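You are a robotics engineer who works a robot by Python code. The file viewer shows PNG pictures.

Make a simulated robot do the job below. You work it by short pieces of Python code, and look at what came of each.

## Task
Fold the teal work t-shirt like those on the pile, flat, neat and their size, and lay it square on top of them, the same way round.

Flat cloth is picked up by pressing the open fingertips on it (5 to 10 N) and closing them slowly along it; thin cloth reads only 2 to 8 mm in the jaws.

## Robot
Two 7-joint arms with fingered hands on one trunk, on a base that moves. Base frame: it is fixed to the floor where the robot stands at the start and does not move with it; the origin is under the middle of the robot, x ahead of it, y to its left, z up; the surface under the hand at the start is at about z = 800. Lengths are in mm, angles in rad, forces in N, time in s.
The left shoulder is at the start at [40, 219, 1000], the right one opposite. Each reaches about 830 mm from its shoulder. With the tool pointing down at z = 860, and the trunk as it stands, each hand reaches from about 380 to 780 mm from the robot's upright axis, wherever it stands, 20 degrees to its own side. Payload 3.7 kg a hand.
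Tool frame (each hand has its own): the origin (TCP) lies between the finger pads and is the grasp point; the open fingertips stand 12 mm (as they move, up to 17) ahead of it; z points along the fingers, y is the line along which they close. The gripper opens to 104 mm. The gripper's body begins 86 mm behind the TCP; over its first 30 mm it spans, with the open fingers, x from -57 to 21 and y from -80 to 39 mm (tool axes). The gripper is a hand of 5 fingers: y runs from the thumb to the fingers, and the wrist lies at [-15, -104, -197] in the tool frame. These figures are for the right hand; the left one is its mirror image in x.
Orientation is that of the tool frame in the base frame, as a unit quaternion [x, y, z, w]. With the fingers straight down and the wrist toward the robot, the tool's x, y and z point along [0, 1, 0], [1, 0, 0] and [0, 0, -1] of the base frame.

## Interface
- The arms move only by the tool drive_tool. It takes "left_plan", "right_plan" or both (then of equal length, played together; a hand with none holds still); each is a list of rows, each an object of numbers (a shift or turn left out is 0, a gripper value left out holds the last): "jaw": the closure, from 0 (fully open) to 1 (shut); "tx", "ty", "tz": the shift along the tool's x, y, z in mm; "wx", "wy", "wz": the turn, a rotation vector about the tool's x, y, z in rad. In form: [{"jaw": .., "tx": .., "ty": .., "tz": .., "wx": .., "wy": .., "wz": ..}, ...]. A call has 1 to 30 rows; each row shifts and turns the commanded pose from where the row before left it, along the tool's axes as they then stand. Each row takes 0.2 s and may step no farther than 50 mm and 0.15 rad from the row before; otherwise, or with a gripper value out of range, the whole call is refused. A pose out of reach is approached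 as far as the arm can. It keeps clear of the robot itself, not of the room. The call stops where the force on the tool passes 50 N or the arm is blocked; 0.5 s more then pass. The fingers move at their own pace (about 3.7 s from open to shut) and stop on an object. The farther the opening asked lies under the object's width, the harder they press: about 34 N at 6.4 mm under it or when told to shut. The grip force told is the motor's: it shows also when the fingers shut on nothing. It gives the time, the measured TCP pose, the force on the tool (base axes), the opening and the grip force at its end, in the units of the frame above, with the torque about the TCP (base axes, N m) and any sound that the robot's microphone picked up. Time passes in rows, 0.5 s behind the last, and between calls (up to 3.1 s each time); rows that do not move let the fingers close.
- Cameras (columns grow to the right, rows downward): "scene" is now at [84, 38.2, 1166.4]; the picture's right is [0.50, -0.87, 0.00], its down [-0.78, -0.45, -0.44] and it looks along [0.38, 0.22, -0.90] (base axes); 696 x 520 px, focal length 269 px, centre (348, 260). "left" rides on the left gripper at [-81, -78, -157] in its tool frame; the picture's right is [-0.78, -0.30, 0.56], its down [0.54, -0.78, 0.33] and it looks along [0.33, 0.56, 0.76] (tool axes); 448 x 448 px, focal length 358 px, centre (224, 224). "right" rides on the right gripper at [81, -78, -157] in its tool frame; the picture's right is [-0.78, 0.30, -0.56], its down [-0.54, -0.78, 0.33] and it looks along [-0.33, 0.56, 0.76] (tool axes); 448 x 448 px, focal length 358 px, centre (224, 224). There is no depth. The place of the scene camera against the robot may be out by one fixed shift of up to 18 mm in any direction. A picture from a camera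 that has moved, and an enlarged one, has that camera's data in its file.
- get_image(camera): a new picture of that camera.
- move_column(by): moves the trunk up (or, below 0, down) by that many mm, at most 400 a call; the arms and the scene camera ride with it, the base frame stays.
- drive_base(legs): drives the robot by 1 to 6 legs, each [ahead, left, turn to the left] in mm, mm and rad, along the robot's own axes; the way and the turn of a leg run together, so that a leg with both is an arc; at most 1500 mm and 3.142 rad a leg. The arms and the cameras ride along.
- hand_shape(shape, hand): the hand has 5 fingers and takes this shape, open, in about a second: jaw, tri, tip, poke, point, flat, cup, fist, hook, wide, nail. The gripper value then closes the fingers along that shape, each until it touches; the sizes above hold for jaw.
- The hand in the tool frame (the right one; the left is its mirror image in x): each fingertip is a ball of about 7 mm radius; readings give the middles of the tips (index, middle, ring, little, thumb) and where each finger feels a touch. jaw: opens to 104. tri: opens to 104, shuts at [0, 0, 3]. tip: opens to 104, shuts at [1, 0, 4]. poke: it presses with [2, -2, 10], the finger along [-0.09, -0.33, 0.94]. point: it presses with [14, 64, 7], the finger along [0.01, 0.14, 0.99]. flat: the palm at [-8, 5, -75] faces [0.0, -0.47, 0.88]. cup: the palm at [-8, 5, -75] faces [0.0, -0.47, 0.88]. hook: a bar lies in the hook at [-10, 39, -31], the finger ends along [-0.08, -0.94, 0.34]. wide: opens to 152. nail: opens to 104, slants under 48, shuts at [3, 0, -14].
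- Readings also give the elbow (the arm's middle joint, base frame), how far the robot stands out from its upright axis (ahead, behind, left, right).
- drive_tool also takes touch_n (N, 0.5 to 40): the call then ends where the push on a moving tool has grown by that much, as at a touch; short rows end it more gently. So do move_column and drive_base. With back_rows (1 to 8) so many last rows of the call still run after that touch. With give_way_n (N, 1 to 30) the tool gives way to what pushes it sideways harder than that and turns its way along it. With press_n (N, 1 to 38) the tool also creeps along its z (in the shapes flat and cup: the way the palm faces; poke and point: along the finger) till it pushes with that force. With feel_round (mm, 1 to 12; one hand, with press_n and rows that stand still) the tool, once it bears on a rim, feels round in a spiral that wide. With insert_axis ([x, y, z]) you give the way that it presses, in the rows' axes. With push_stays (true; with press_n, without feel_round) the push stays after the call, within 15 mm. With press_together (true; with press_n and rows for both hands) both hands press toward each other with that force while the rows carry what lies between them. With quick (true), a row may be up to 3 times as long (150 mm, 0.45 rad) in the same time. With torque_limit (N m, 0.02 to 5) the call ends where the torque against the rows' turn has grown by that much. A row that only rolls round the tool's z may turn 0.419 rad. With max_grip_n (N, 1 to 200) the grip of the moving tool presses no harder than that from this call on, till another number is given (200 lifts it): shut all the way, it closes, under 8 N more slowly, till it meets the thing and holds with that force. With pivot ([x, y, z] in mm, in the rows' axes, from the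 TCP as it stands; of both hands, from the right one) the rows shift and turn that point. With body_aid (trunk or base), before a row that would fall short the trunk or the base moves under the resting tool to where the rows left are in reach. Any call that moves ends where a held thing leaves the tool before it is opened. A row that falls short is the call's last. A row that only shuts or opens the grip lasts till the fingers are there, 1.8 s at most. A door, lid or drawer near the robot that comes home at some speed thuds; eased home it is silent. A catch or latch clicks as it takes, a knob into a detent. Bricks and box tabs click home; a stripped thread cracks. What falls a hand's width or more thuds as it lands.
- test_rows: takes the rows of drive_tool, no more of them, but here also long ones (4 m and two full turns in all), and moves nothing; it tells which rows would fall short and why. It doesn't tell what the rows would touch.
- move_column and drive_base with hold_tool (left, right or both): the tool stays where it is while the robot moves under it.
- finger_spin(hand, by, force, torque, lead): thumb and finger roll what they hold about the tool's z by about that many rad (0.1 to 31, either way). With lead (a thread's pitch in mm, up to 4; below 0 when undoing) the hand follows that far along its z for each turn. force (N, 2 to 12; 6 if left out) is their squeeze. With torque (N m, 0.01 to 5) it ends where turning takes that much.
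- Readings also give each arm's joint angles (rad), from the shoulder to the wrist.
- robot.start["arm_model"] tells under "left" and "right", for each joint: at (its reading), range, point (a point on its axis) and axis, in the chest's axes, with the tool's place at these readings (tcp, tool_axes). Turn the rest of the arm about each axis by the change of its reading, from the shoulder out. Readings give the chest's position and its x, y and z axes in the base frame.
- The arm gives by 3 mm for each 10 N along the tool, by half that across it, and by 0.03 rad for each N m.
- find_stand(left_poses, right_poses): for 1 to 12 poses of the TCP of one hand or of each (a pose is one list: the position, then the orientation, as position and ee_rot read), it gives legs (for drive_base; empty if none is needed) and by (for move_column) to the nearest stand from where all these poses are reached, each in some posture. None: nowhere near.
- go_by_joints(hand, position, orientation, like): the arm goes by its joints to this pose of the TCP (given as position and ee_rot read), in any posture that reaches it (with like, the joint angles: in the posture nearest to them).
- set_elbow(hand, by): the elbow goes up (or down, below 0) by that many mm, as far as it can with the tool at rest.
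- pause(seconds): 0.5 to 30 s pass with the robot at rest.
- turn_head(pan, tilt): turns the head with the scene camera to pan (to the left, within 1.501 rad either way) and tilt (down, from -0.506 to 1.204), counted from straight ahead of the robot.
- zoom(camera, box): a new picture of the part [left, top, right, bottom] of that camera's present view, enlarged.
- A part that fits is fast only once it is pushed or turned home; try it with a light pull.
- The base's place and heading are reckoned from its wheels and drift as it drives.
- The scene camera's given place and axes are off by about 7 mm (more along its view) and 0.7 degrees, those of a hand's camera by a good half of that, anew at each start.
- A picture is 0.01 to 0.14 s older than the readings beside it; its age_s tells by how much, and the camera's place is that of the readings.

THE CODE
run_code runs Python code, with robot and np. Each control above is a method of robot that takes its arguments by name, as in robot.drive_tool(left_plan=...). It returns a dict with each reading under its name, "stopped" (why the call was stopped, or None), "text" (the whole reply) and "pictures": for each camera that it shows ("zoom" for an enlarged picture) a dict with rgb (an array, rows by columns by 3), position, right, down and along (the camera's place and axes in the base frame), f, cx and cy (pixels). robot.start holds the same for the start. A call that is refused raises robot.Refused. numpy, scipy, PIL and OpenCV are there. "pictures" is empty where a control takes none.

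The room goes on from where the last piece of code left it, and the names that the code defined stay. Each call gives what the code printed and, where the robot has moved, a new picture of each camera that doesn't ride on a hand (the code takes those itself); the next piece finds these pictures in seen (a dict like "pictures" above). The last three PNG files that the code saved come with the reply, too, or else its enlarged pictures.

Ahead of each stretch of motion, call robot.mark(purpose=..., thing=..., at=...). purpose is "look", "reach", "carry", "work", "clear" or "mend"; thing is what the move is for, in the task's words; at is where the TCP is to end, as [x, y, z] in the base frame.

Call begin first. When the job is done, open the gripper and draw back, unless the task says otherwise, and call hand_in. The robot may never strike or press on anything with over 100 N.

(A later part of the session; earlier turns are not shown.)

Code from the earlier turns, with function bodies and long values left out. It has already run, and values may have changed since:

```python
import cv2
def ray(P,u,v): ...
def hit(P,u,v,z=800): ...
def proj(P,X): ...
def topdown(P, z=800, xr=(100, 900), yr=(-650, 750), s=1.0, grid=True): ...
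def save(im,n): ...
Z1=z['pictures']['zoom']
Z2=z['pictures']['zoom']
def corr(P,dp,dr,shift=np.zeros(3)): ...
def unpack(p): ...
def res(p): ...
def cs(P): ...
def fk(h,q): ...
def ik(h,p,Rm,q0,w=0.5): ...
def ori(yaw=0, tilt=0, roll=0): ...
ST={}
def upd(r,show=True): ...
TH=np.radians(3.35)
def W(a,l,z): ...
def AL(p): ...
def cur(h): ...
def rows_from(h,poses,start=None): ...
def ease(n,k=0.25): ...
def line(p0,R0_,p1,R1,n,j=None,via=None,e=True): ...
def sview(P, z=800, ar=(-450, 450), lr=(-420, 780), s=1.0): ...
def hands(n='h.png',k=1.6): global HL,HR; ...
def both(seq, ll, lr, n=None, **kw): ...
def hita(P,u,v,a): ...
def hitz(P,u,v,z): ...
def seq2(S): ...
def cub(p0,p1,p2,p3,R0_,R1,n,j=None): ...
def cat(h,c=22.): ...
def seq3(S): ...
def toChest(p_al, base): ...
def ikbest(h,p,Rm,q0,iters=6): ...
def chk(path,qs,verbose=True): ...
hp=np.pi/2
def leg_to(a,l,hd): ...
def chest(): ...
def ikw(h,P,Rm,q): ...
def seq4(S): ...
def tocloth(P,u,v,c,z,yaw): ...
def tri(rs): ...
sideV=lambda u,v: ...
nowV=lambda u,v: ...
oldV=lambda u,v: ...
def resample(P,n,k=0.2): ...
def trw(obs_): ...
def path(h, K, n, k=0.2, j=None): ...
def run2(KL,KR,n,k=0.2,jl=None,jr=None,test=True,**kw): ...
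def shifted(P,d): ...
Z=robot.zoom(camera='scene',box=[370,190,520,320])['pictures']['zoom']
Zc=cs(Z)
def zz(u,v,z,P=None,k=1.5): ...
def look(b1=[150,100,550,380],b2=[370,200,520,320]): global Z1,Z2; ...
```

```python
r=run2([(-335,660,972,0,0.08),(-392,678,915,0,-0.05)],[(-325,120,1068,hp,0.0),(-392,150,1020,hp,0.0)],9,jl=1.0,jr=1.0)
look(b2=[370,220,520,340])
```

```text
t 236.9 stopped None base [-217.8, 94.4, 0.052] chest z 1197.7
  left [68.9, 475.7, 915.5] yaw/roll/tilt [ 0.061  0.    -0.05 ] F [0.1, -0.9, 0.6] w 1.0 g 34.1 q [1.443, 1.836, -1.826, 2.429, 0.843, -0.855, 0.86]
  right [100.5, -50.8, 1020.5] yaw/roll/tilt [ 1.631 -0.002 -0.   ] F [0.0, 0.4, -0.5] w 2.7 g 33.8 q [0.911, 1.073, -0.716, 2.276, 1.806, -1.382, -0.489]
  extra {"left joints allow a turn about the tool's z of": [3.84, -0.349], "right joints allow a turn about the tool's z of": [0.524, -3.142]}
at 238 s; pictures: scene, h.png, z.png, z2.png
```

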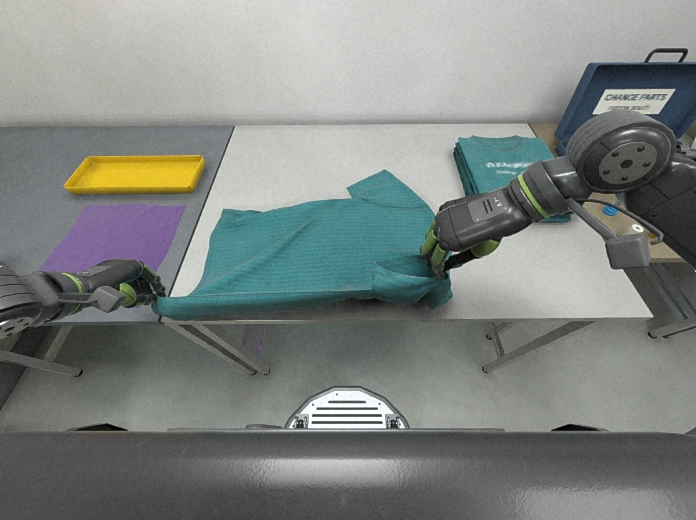

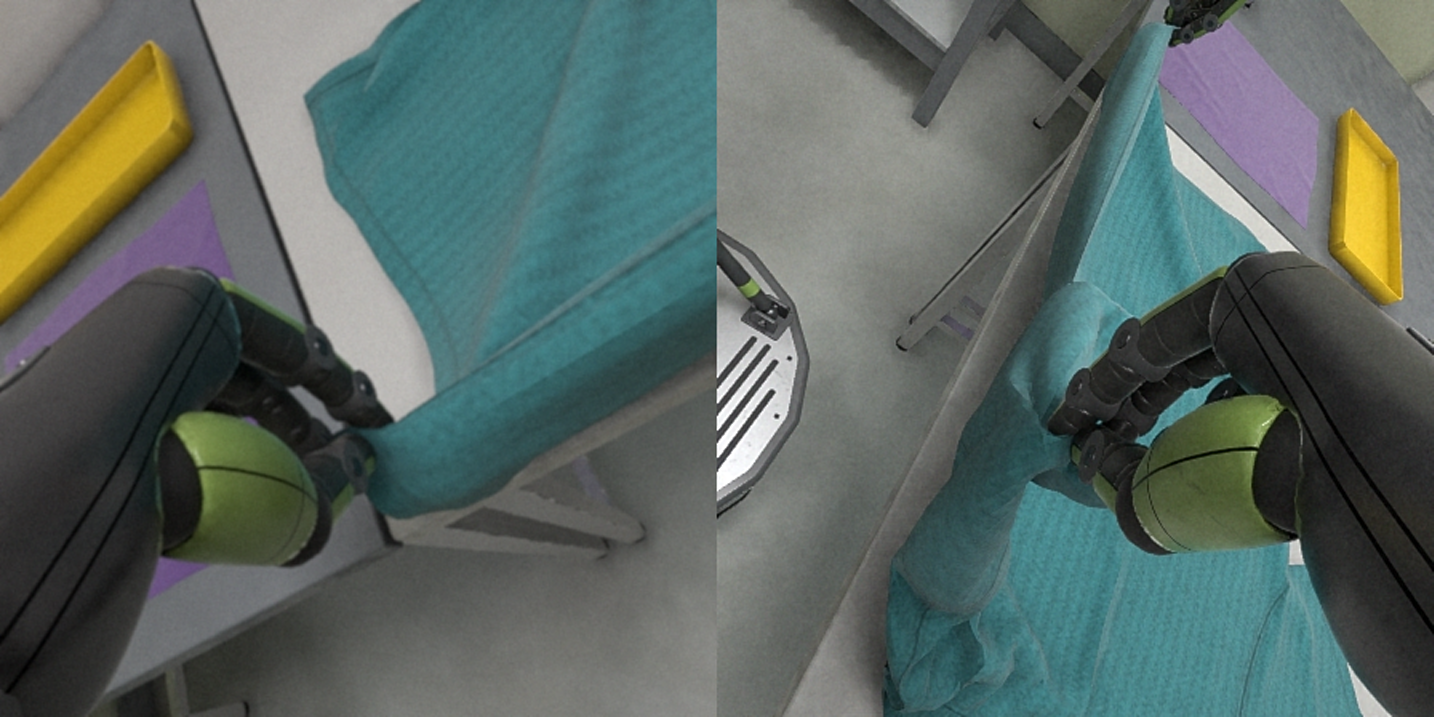

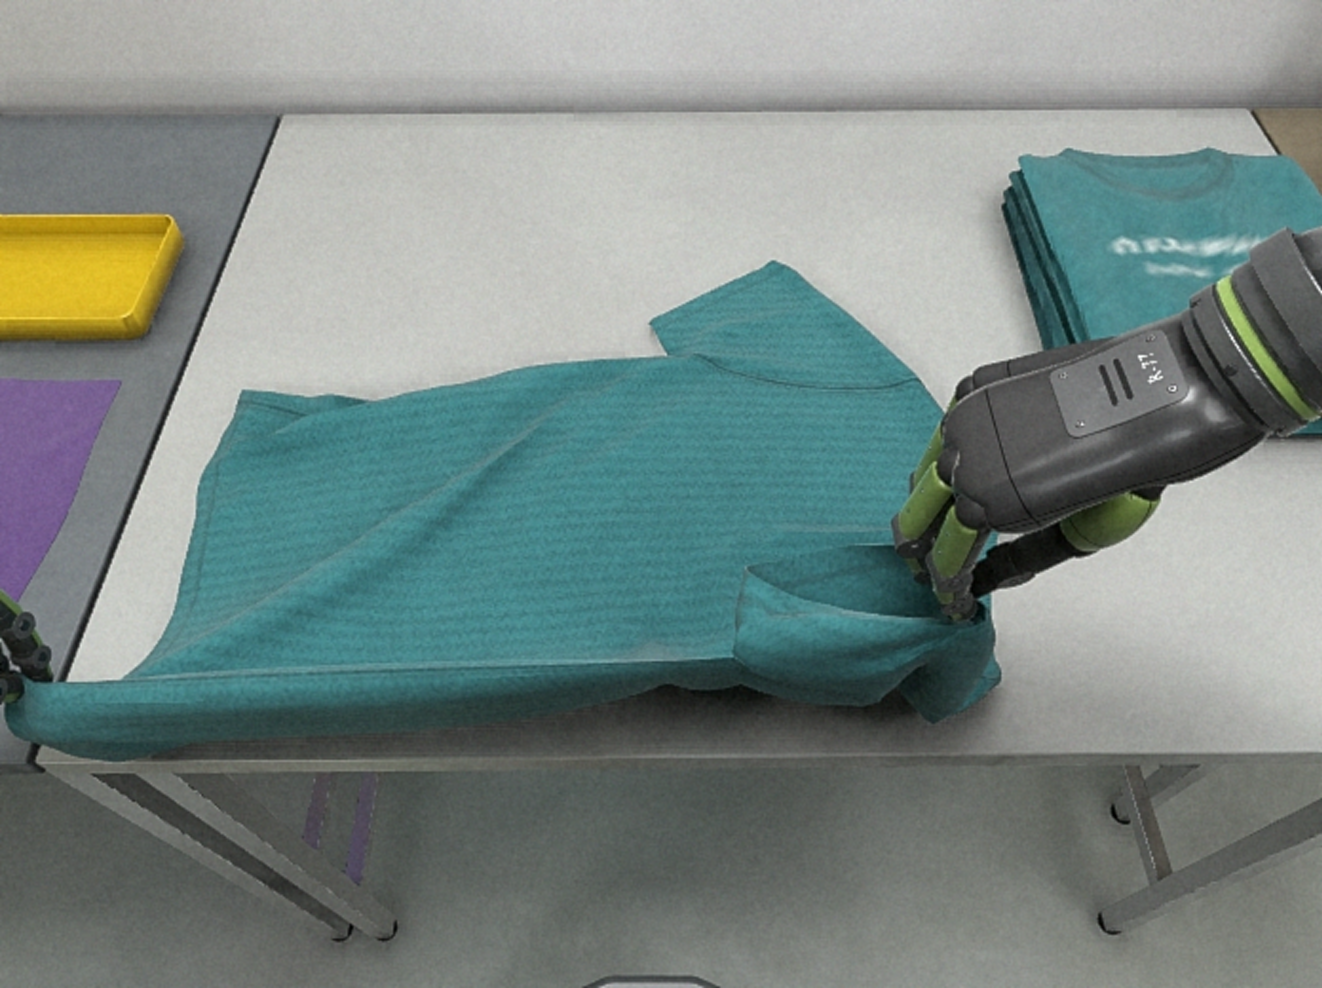

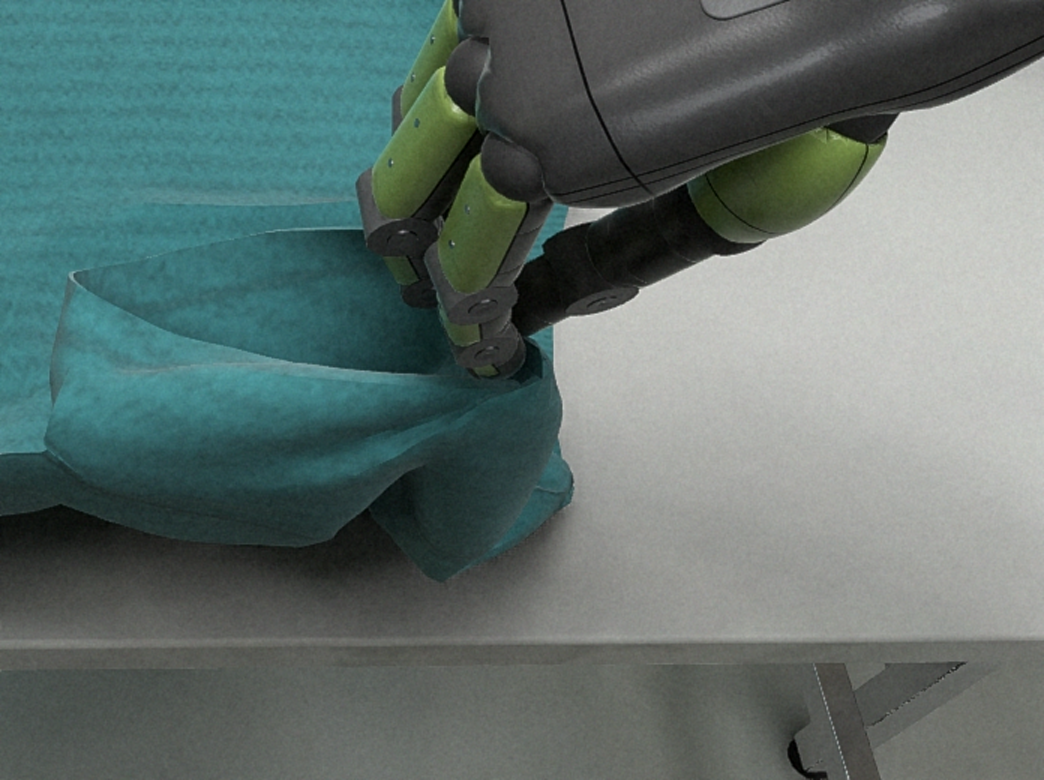

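```python
Z=robot.zoom(camera='right',box=[60,248,260,448])['pictures']['zoom']
save(cv2.resize(Z['rgb'],None,fx=2,fy=2,interpolation=cv2.INTER_CUBIC),'z2.png')
save(sview(HR,z=812,ar=(-420,-100),lr=(-40,360),s=2.5),'a.png')
save(sview(cs(Z1),z=806,ar=(-420,200),lr=(-100,760),s=1.5),'b.png')
```

```text
at 238 s; pictures: z2.png, a.png, b.png
```

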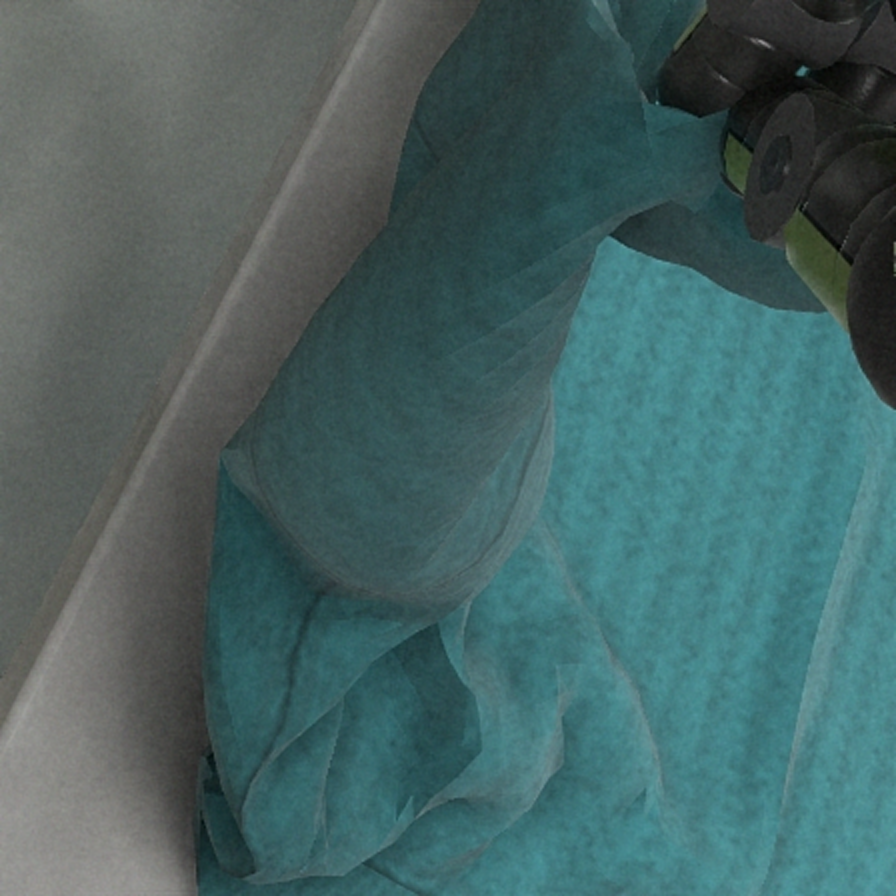

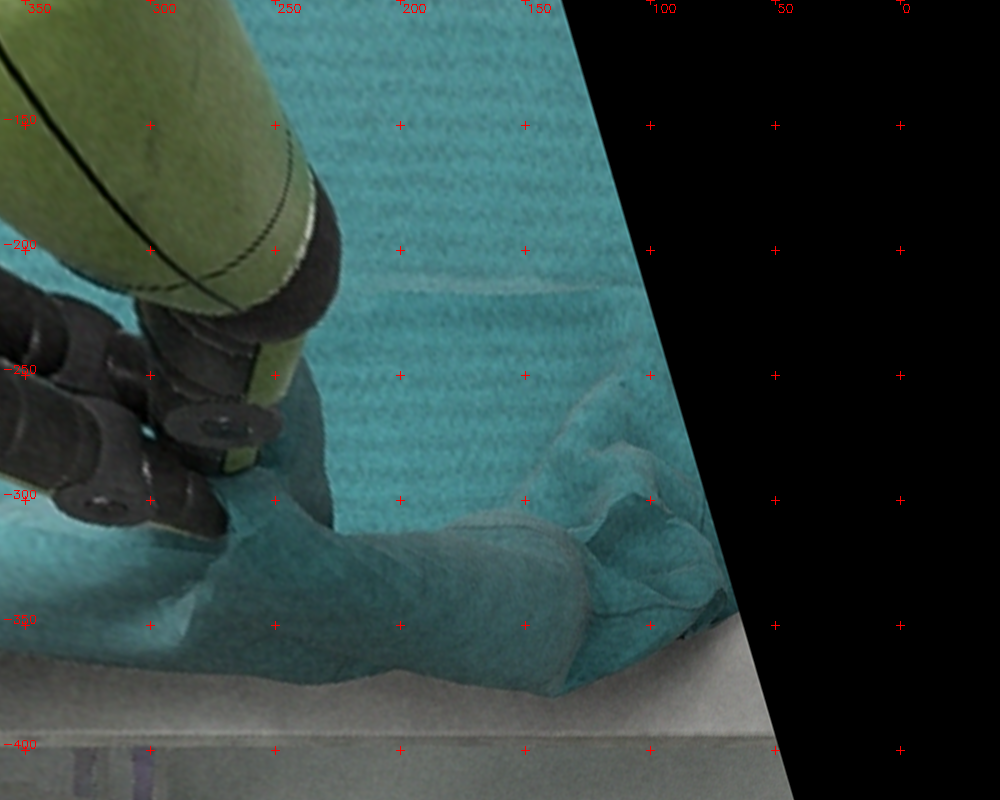

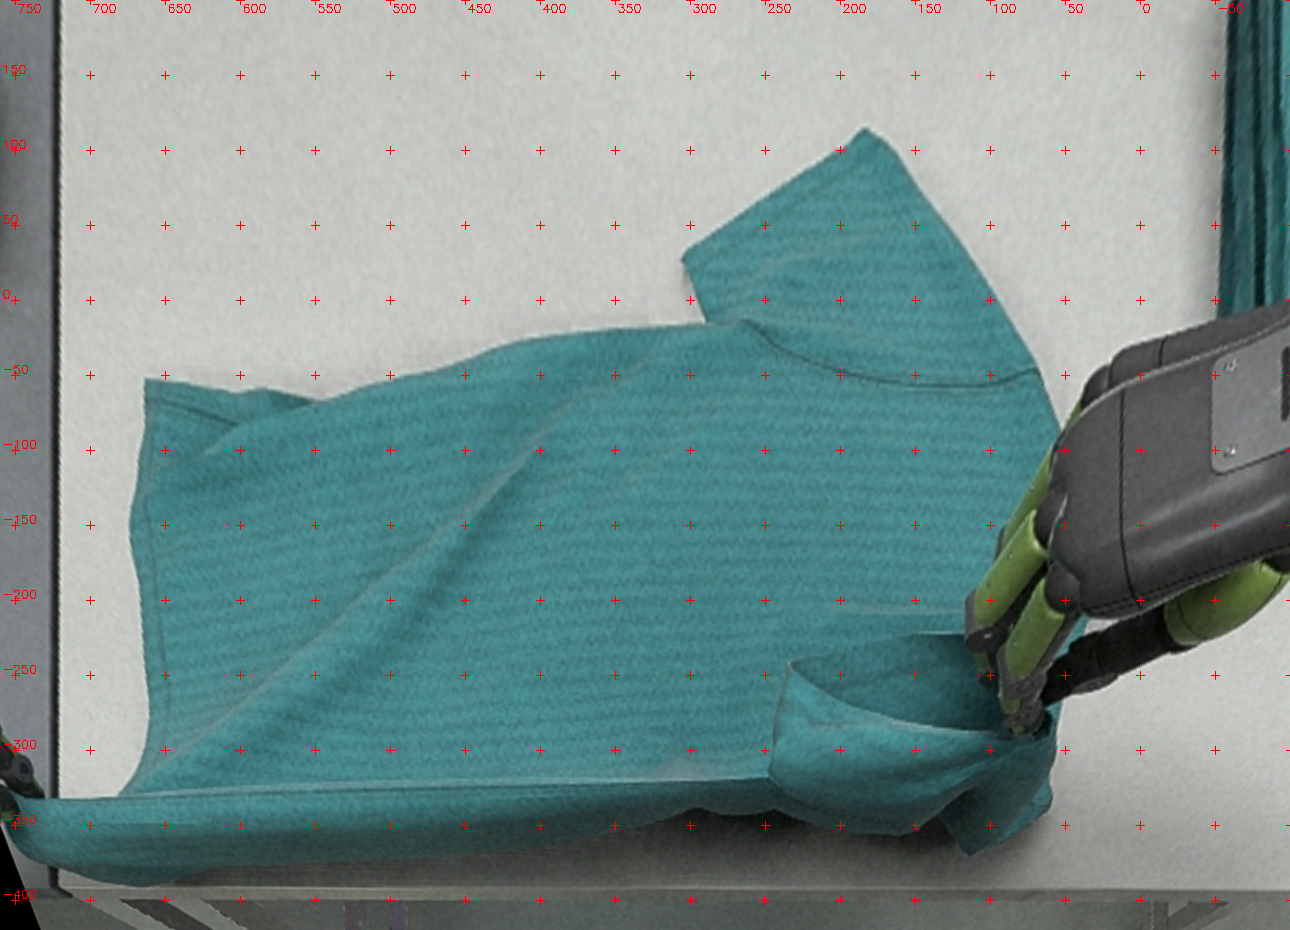

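```python
robot.mark(purpose='mend',thing='bunched shoulder of the teal t-shirt',at=[float(x) for x in W(-565,195,925)])
r=upd(robot.drive_base(legs=[[-185,0,0]],hold_tool='both'))
print(AL(cur('left')[0]),AL(cur('right')[0]),AL(np.r_[ST['robot x, y, heading'][:2],0]))
r=run2([(-435,680,900,0,-0.12),(-480,680,862,0,-0.2)],[(-480,190,1020,hp,0.0),(-555,198,935,hp,0.0)],9,jl=1.0,jr=1.0)
look(b1=[170,100,530,370],b2=[370,170,490,270])
```

```text
t 241.7 stopped None base [-409.0, 84.4, 0.05] chest z 1196.7
  left [69.2, 475.3, 914.8] yaw/roll/tilt [ 0.058  0.007 -0.051] F [-0.2, -0.8, 0.3] w 1.0 g 33.6 q [1.543, 1.279, -1.796, 1.843, 1.068, -0.864, 0.782]
  right [99.6, -51.1, 1019.9] yaw/roll/tilt [ 1.631 -0.002 -0.002] F [0.0, 0.3, -0.6] w 2.2 g 33.7 q [1.166, 0.681, -0.846, 1.496, 1.705, -1.569, -0.85]
[-391.665  677.745] [-392.077  150.468] [-891.89   315.457]
t 244.7 stopped None base [-408.9, 84.4, 0.05] chest z 1196.8
  left [-18.7, 471.7, 862.8] yaw/roll/tilt [ 0.061 -0.004 -0.2  ] F [0.0, -0.4, 0.2] w 1.0 g 33.4 q [1.436, 1.405, -1.836, 1.998, 1.035, -0.881, 0.819]
  right [-66.3, -12.8, 934.7] yaw/roll/tilt [ 1.631 -0.002  0.002] F [-0.1, -0.2, -0.5] w 2.1 g 34.4 q [0.789, 0.901, -0.88, 2.189, 1.517, -1.278, -0.511]
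  extra {"left joints allow a turn about the tool's z of": [3.316, -2.443], "right joints allow a turn about the tool's z of": [0.873, -3.142]}
at 245 s; pictures: scene, h.png, z.png, z2.png
```

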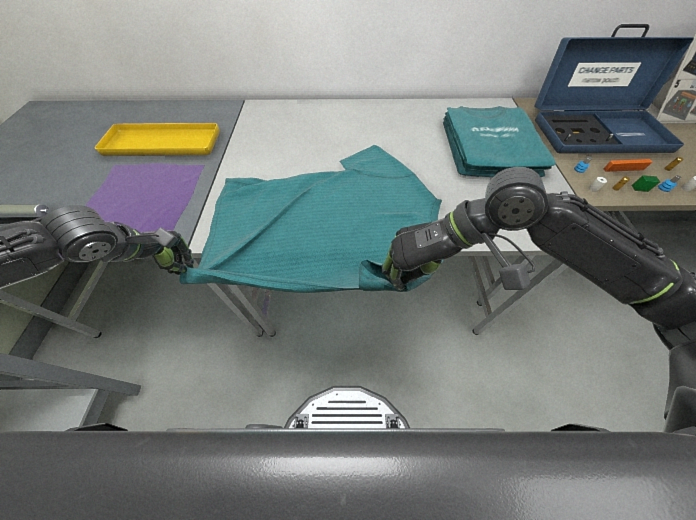

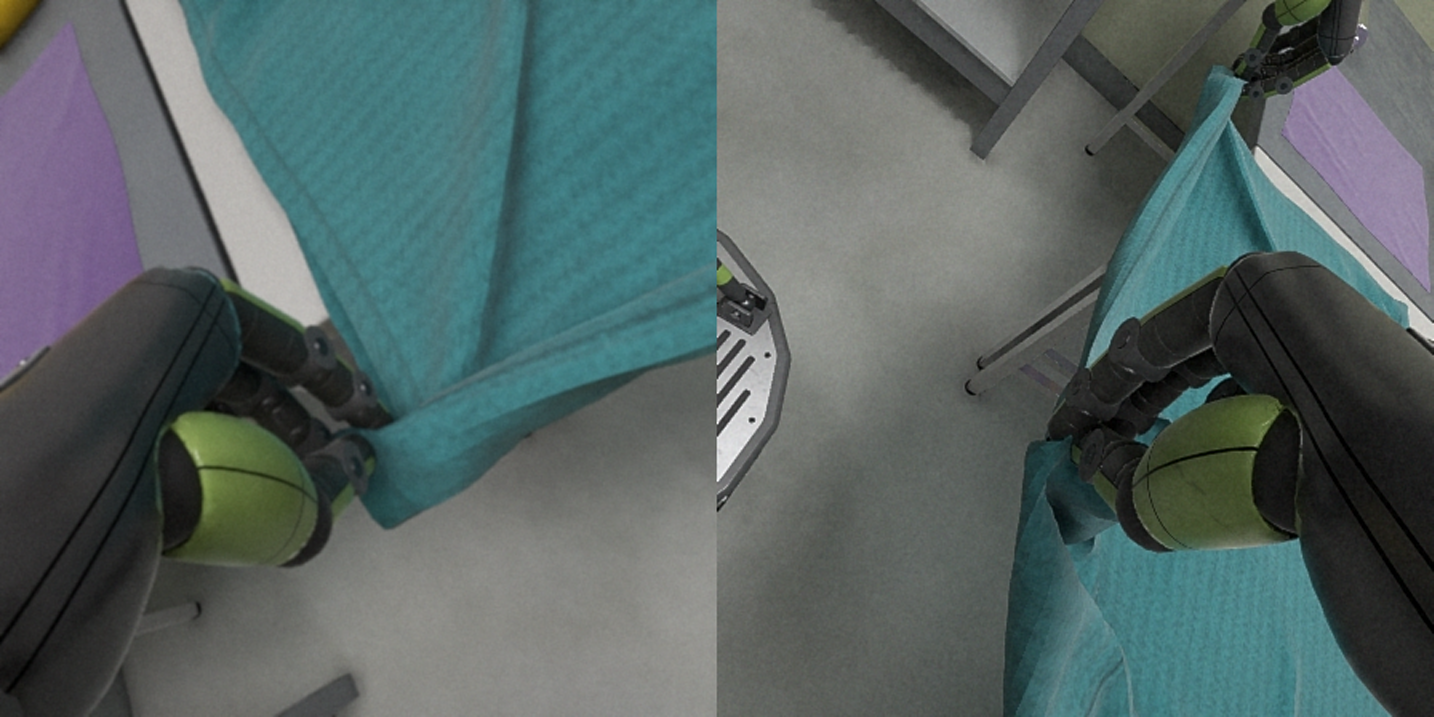

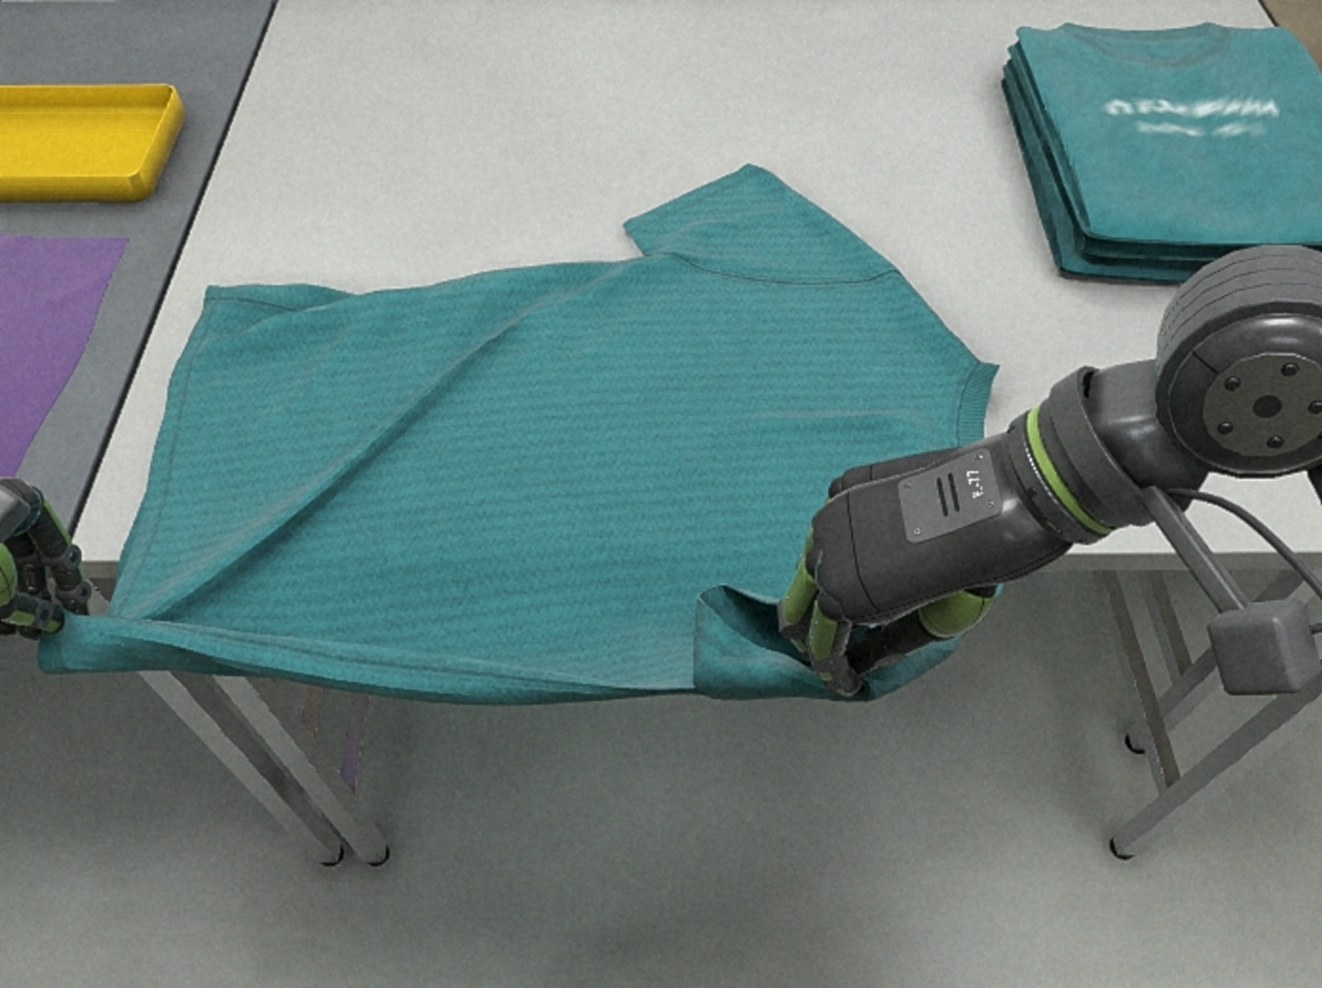

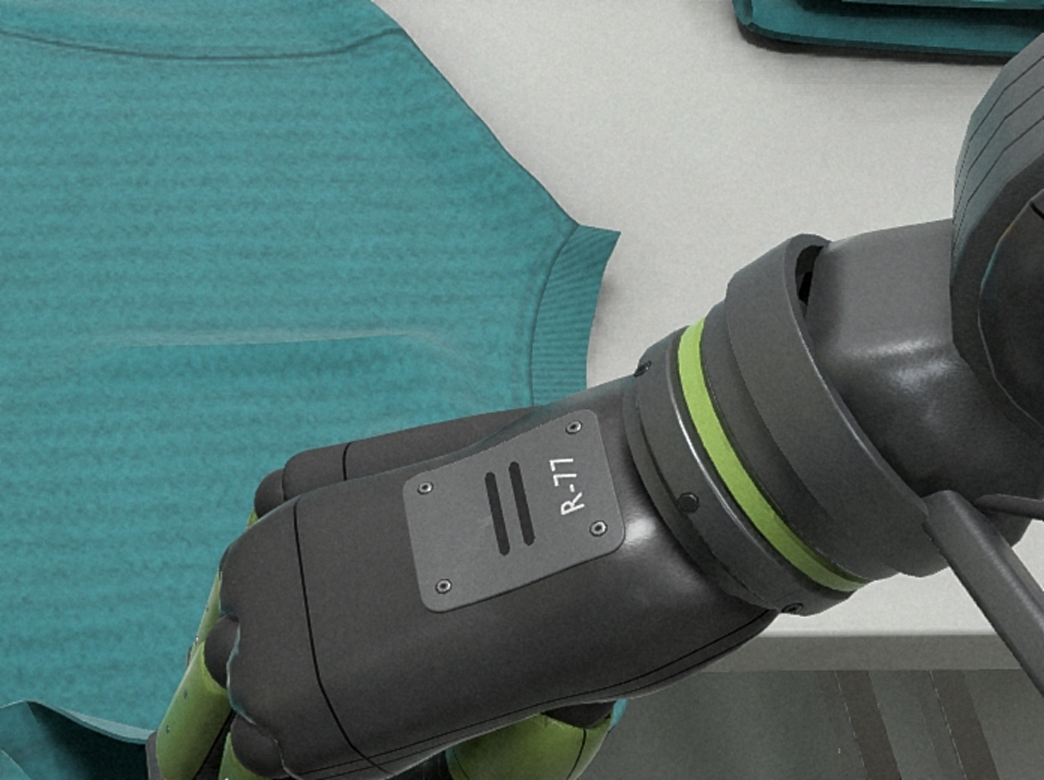

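```python
P=seen['scene']; Pc=cs(P)
for uv in [(140,388),(60,365),(0,360),(100,425)]:
    print(uv,[hitz(Pc,*uv,z) for z in (0,200,500,800)])
print(ST['left_elbow'],AL(ST['left_elbow']),ST['stands out'])
r=run2([(-488,680,835,0,-0.2)],[(-582,190,845,1.45,0.3)],7,jl=1.0,jr=1.0)
look(b1=[170,100,530,370],b2=[370,180,490,280])
```

```text
(140, 388) [array([-600., 1280.,    0.]), array([-627., 1139.,  200.]), array([-668.,  928.,  500.]), array([-710.,  717.,  800.])]
(60, 365) [array([-492., 1713.,    0.]), array([-535., 1509.,  200.]), array([-600., 1204.,  500.]), array([-665.,  898.,  800.])]
(0, 360) [array([-465., 2022.,    0.]), array([-512., 1774.,  200.]), array([-583., 1401.,  500.]), array([-653., 1028.,  800.])]
(100, 425) [array([-746., 1395.,    0.]), array([-752., 1238.,  200.]), array([-762., 1001.,  500.]), array([-771.,  765.,  800.])]
[-324.0, 616.2, 1181.9] [-775.96   841.381] [460.0, 320.0, 600.0, 530.0]
t 247.2 stopped None base [-408.9, 84.4, 0.05] chest z 1197.2
  left [-27.4, 471.4, 835.1] yaw/roll/tilt [ 0.055  0.003 -0.201] F [0.2, -0.3, 0.5] w 1.0 g 33.4 q [1.37, 1.389, -1.864, 1.984, 0.949, -0.819, 0.869]
  right [-92.7, -22.3, 845.3] yaw/roll/tilt [1.504 0.002 0.299] F [0.0, -0.5, -0.3] w 1.9 g 33.2 q [0.34, 1.08, -0.852, 2.122, 1.653, -0.737, -0.939]
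  extra {"left joints allow a turn about the tool's z of": [3.316, -2.443], "right joints allow a turn about the tool's z of": [2.443, -4.014]}
at 247 s; pictures: scene, h.png, z.png, z2.png
```

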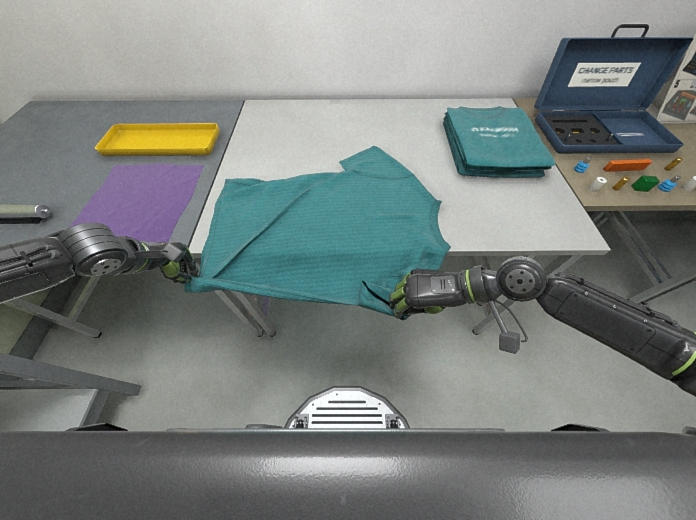

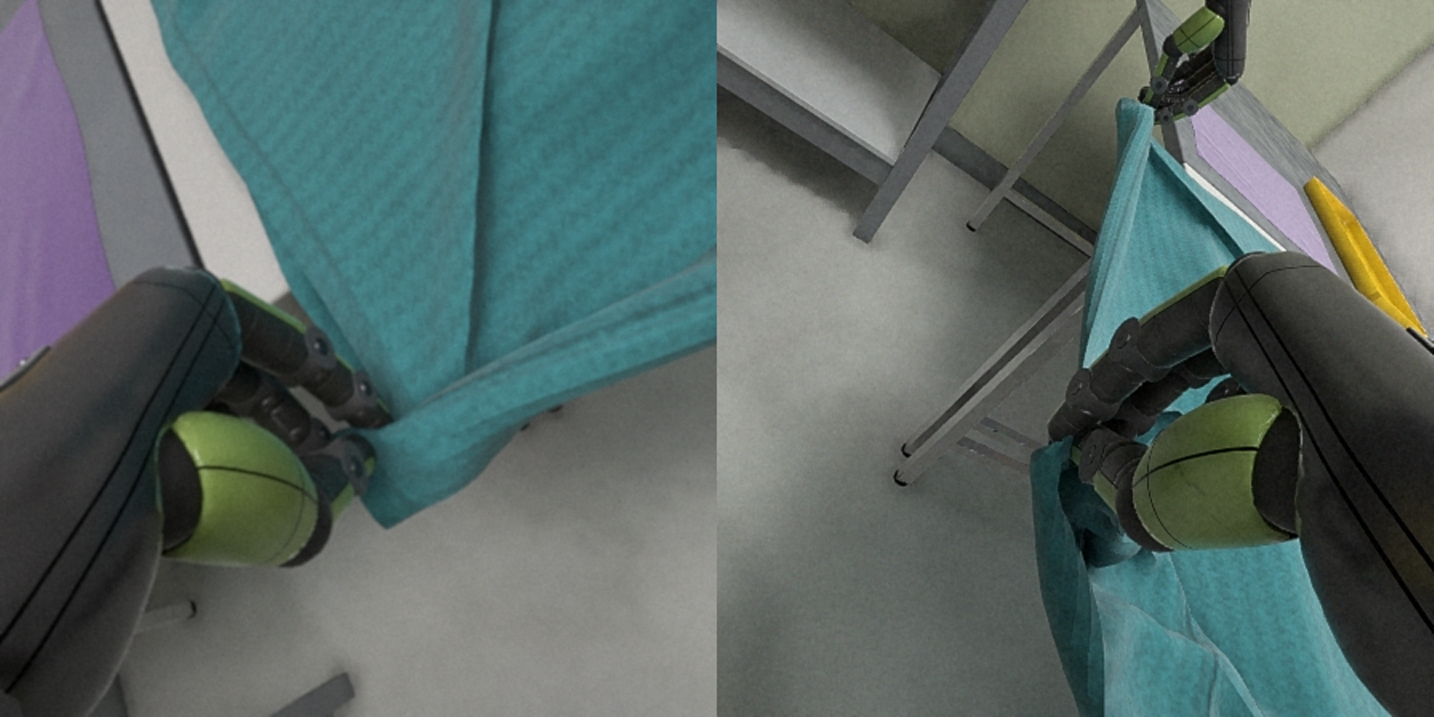

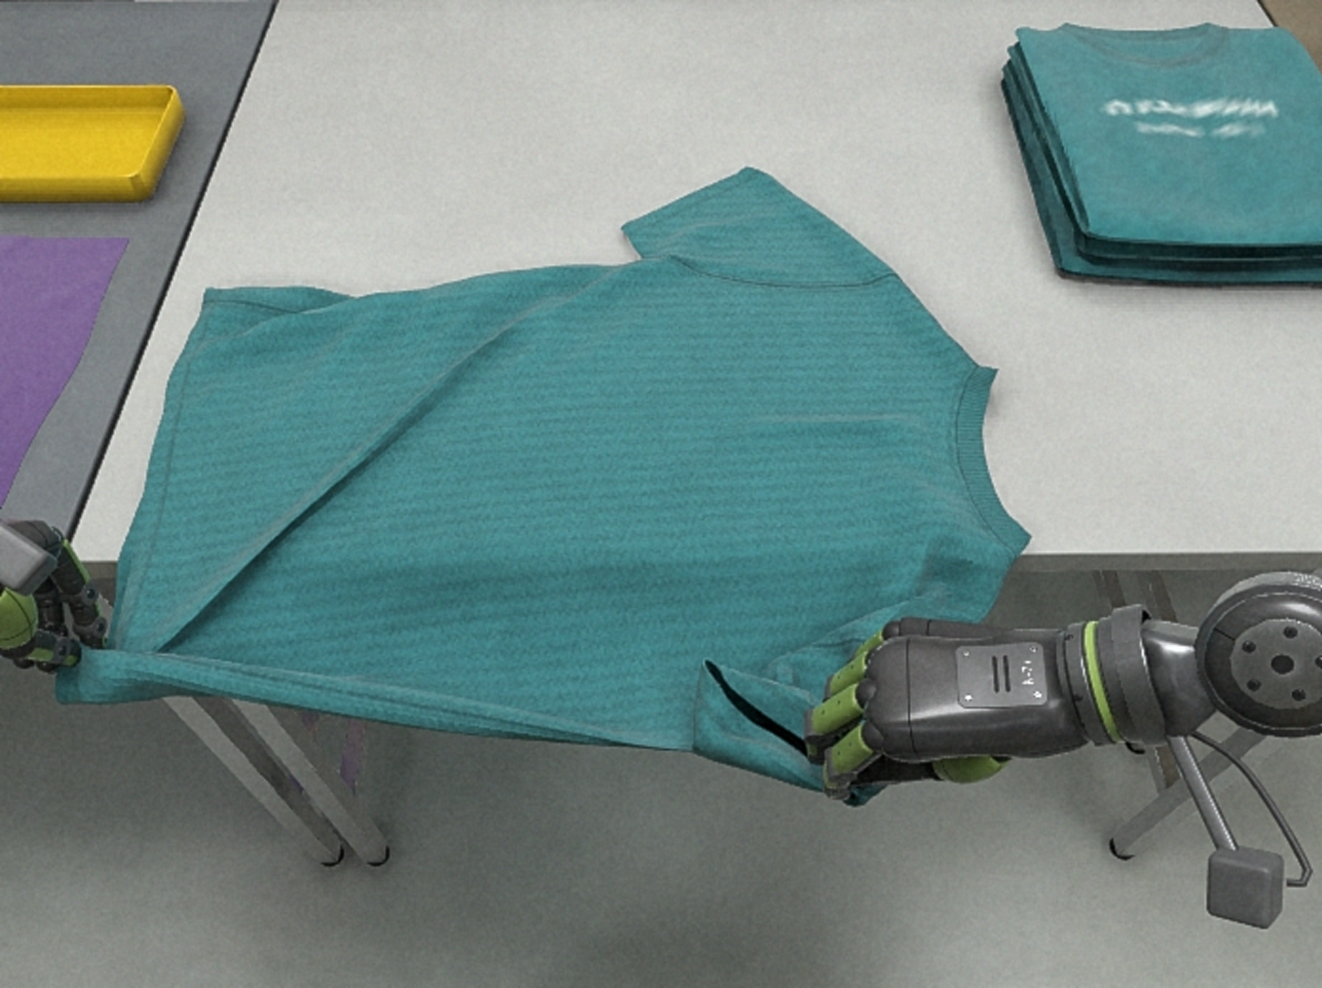

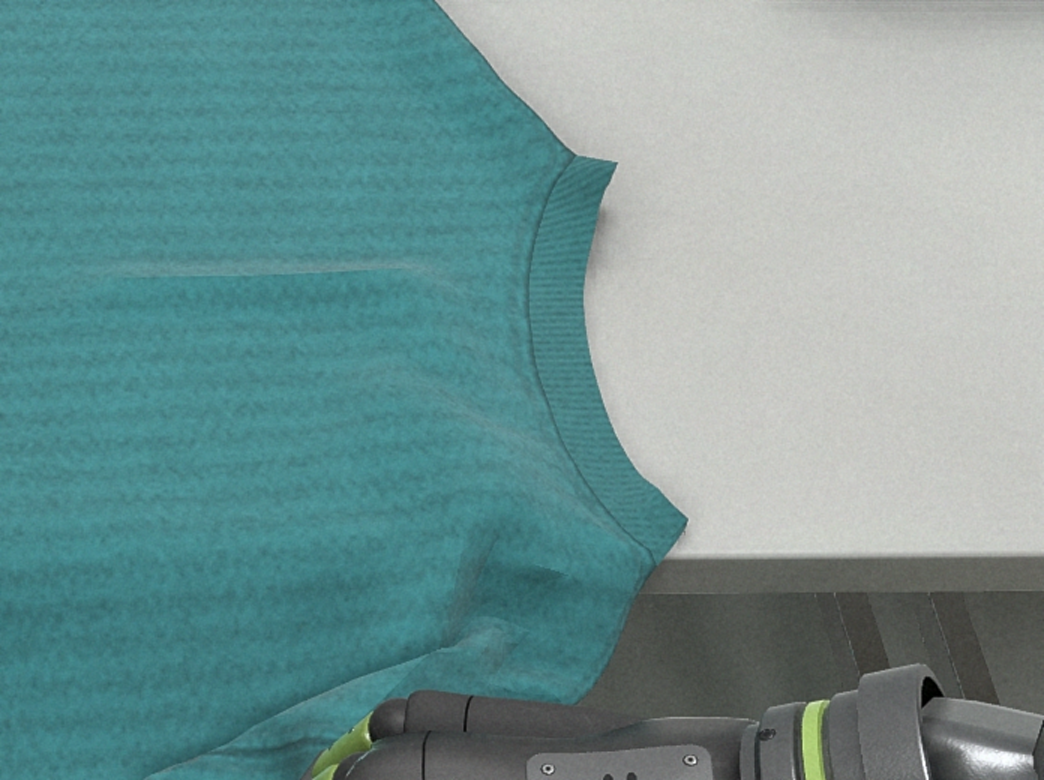

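```python
save(sview(cs(Z1),z=805,ar=(-620,200),lr=(-100,760),s=1.5),'b.png')
```

```text
at 247 s; pictures: b.png
```

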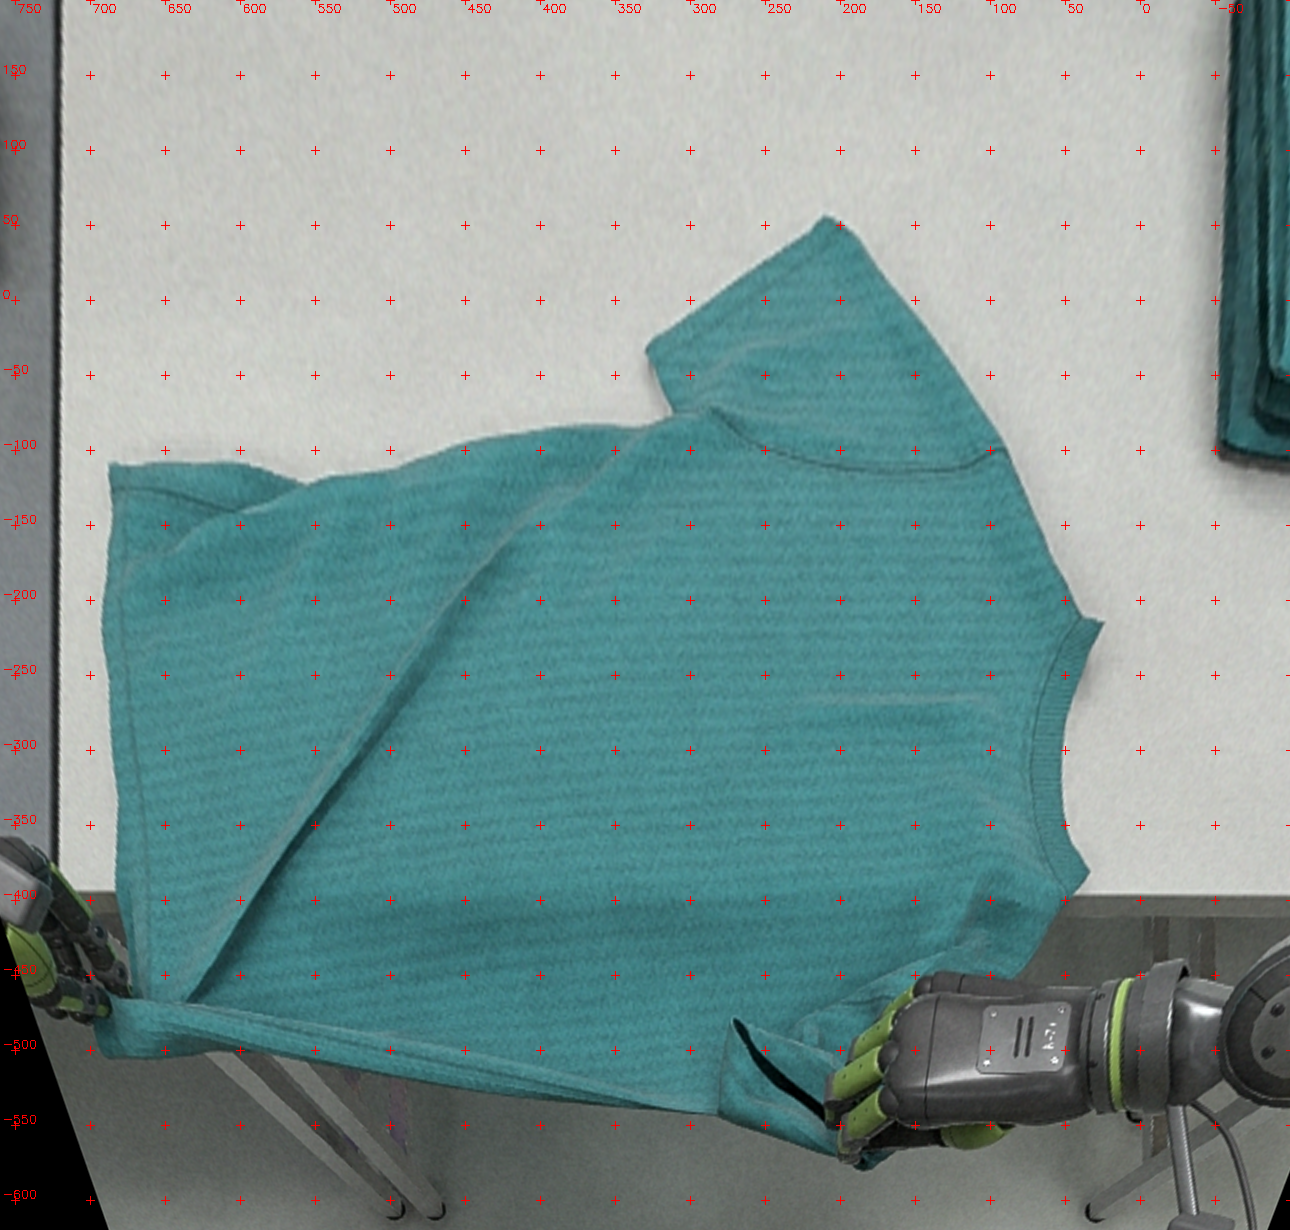

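```python
robot.mark(purpose='clear',thing='sleeve of the teal t-shirt',at=[float(x) for x in W(-530,150,900)])
p,R=cur('right'); R1=ori(TH+1.45,0.2)
P1=W(-490,182,690)
pl=line(p,R,P1,R1,7,1.0,via=W(-560,186,730))
pl+=[(P1+np.array([0,0,-2.0*i]),R1,j) for i,j in enumerate([0.9,0.8,0.7,0.62,0.62],1)]
pl+=line(pl[-1][0],R1,W(-500,130,900),ori(TH+0.5,-0.1),10,0.68,via=W(-560,150,740))
rows=rows_from('right',pl); print(robot.test_rows(right_plan=rows)['text'][:300])
r=upd(robot.drive_tool(right_plan=rows))
look(b1=[170,100,530,370],b2=[330,180,490,330])
```

```text
every row is in reach
right fingertips at the last pose, as now bent (base frame): [[-2.0, -66.0, 895.0], [9.0, -81.0, 894.0], [11.0, -99.0, 899.0], [23.0, -111.0, 911.0], [-1.0, -76.0, 901.0]]
t 252.8 stopped None base [-408.9, 84.4, 0.05] chest z 1196.4
  left [-27.4, 471.6, 834.7] yaw/roll/tilt [ 0.055  0.006 -0.201] F [0.0, -0.1, -0.9] w 1.0 g 34.2 q [1.372, 1.391, -1.862, 1.986, 0.949, -0.819, 0.869]
  right [-5.9, -78.3, 899.4] yaw/roll/tilt [ 0.561 -0.003 -0.101] F [0.0, -0.4, -0.1] w 33.8 g 0.1 q [0.553, 0.93, -0.721, 2.253, 0.85, -1.368, 0.485]
  extra {"right joints allow a turn about the tool's z of": [0.873, -3.665]}
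at 255 s; pictures: scene, h.png, z.png, z2.png
```

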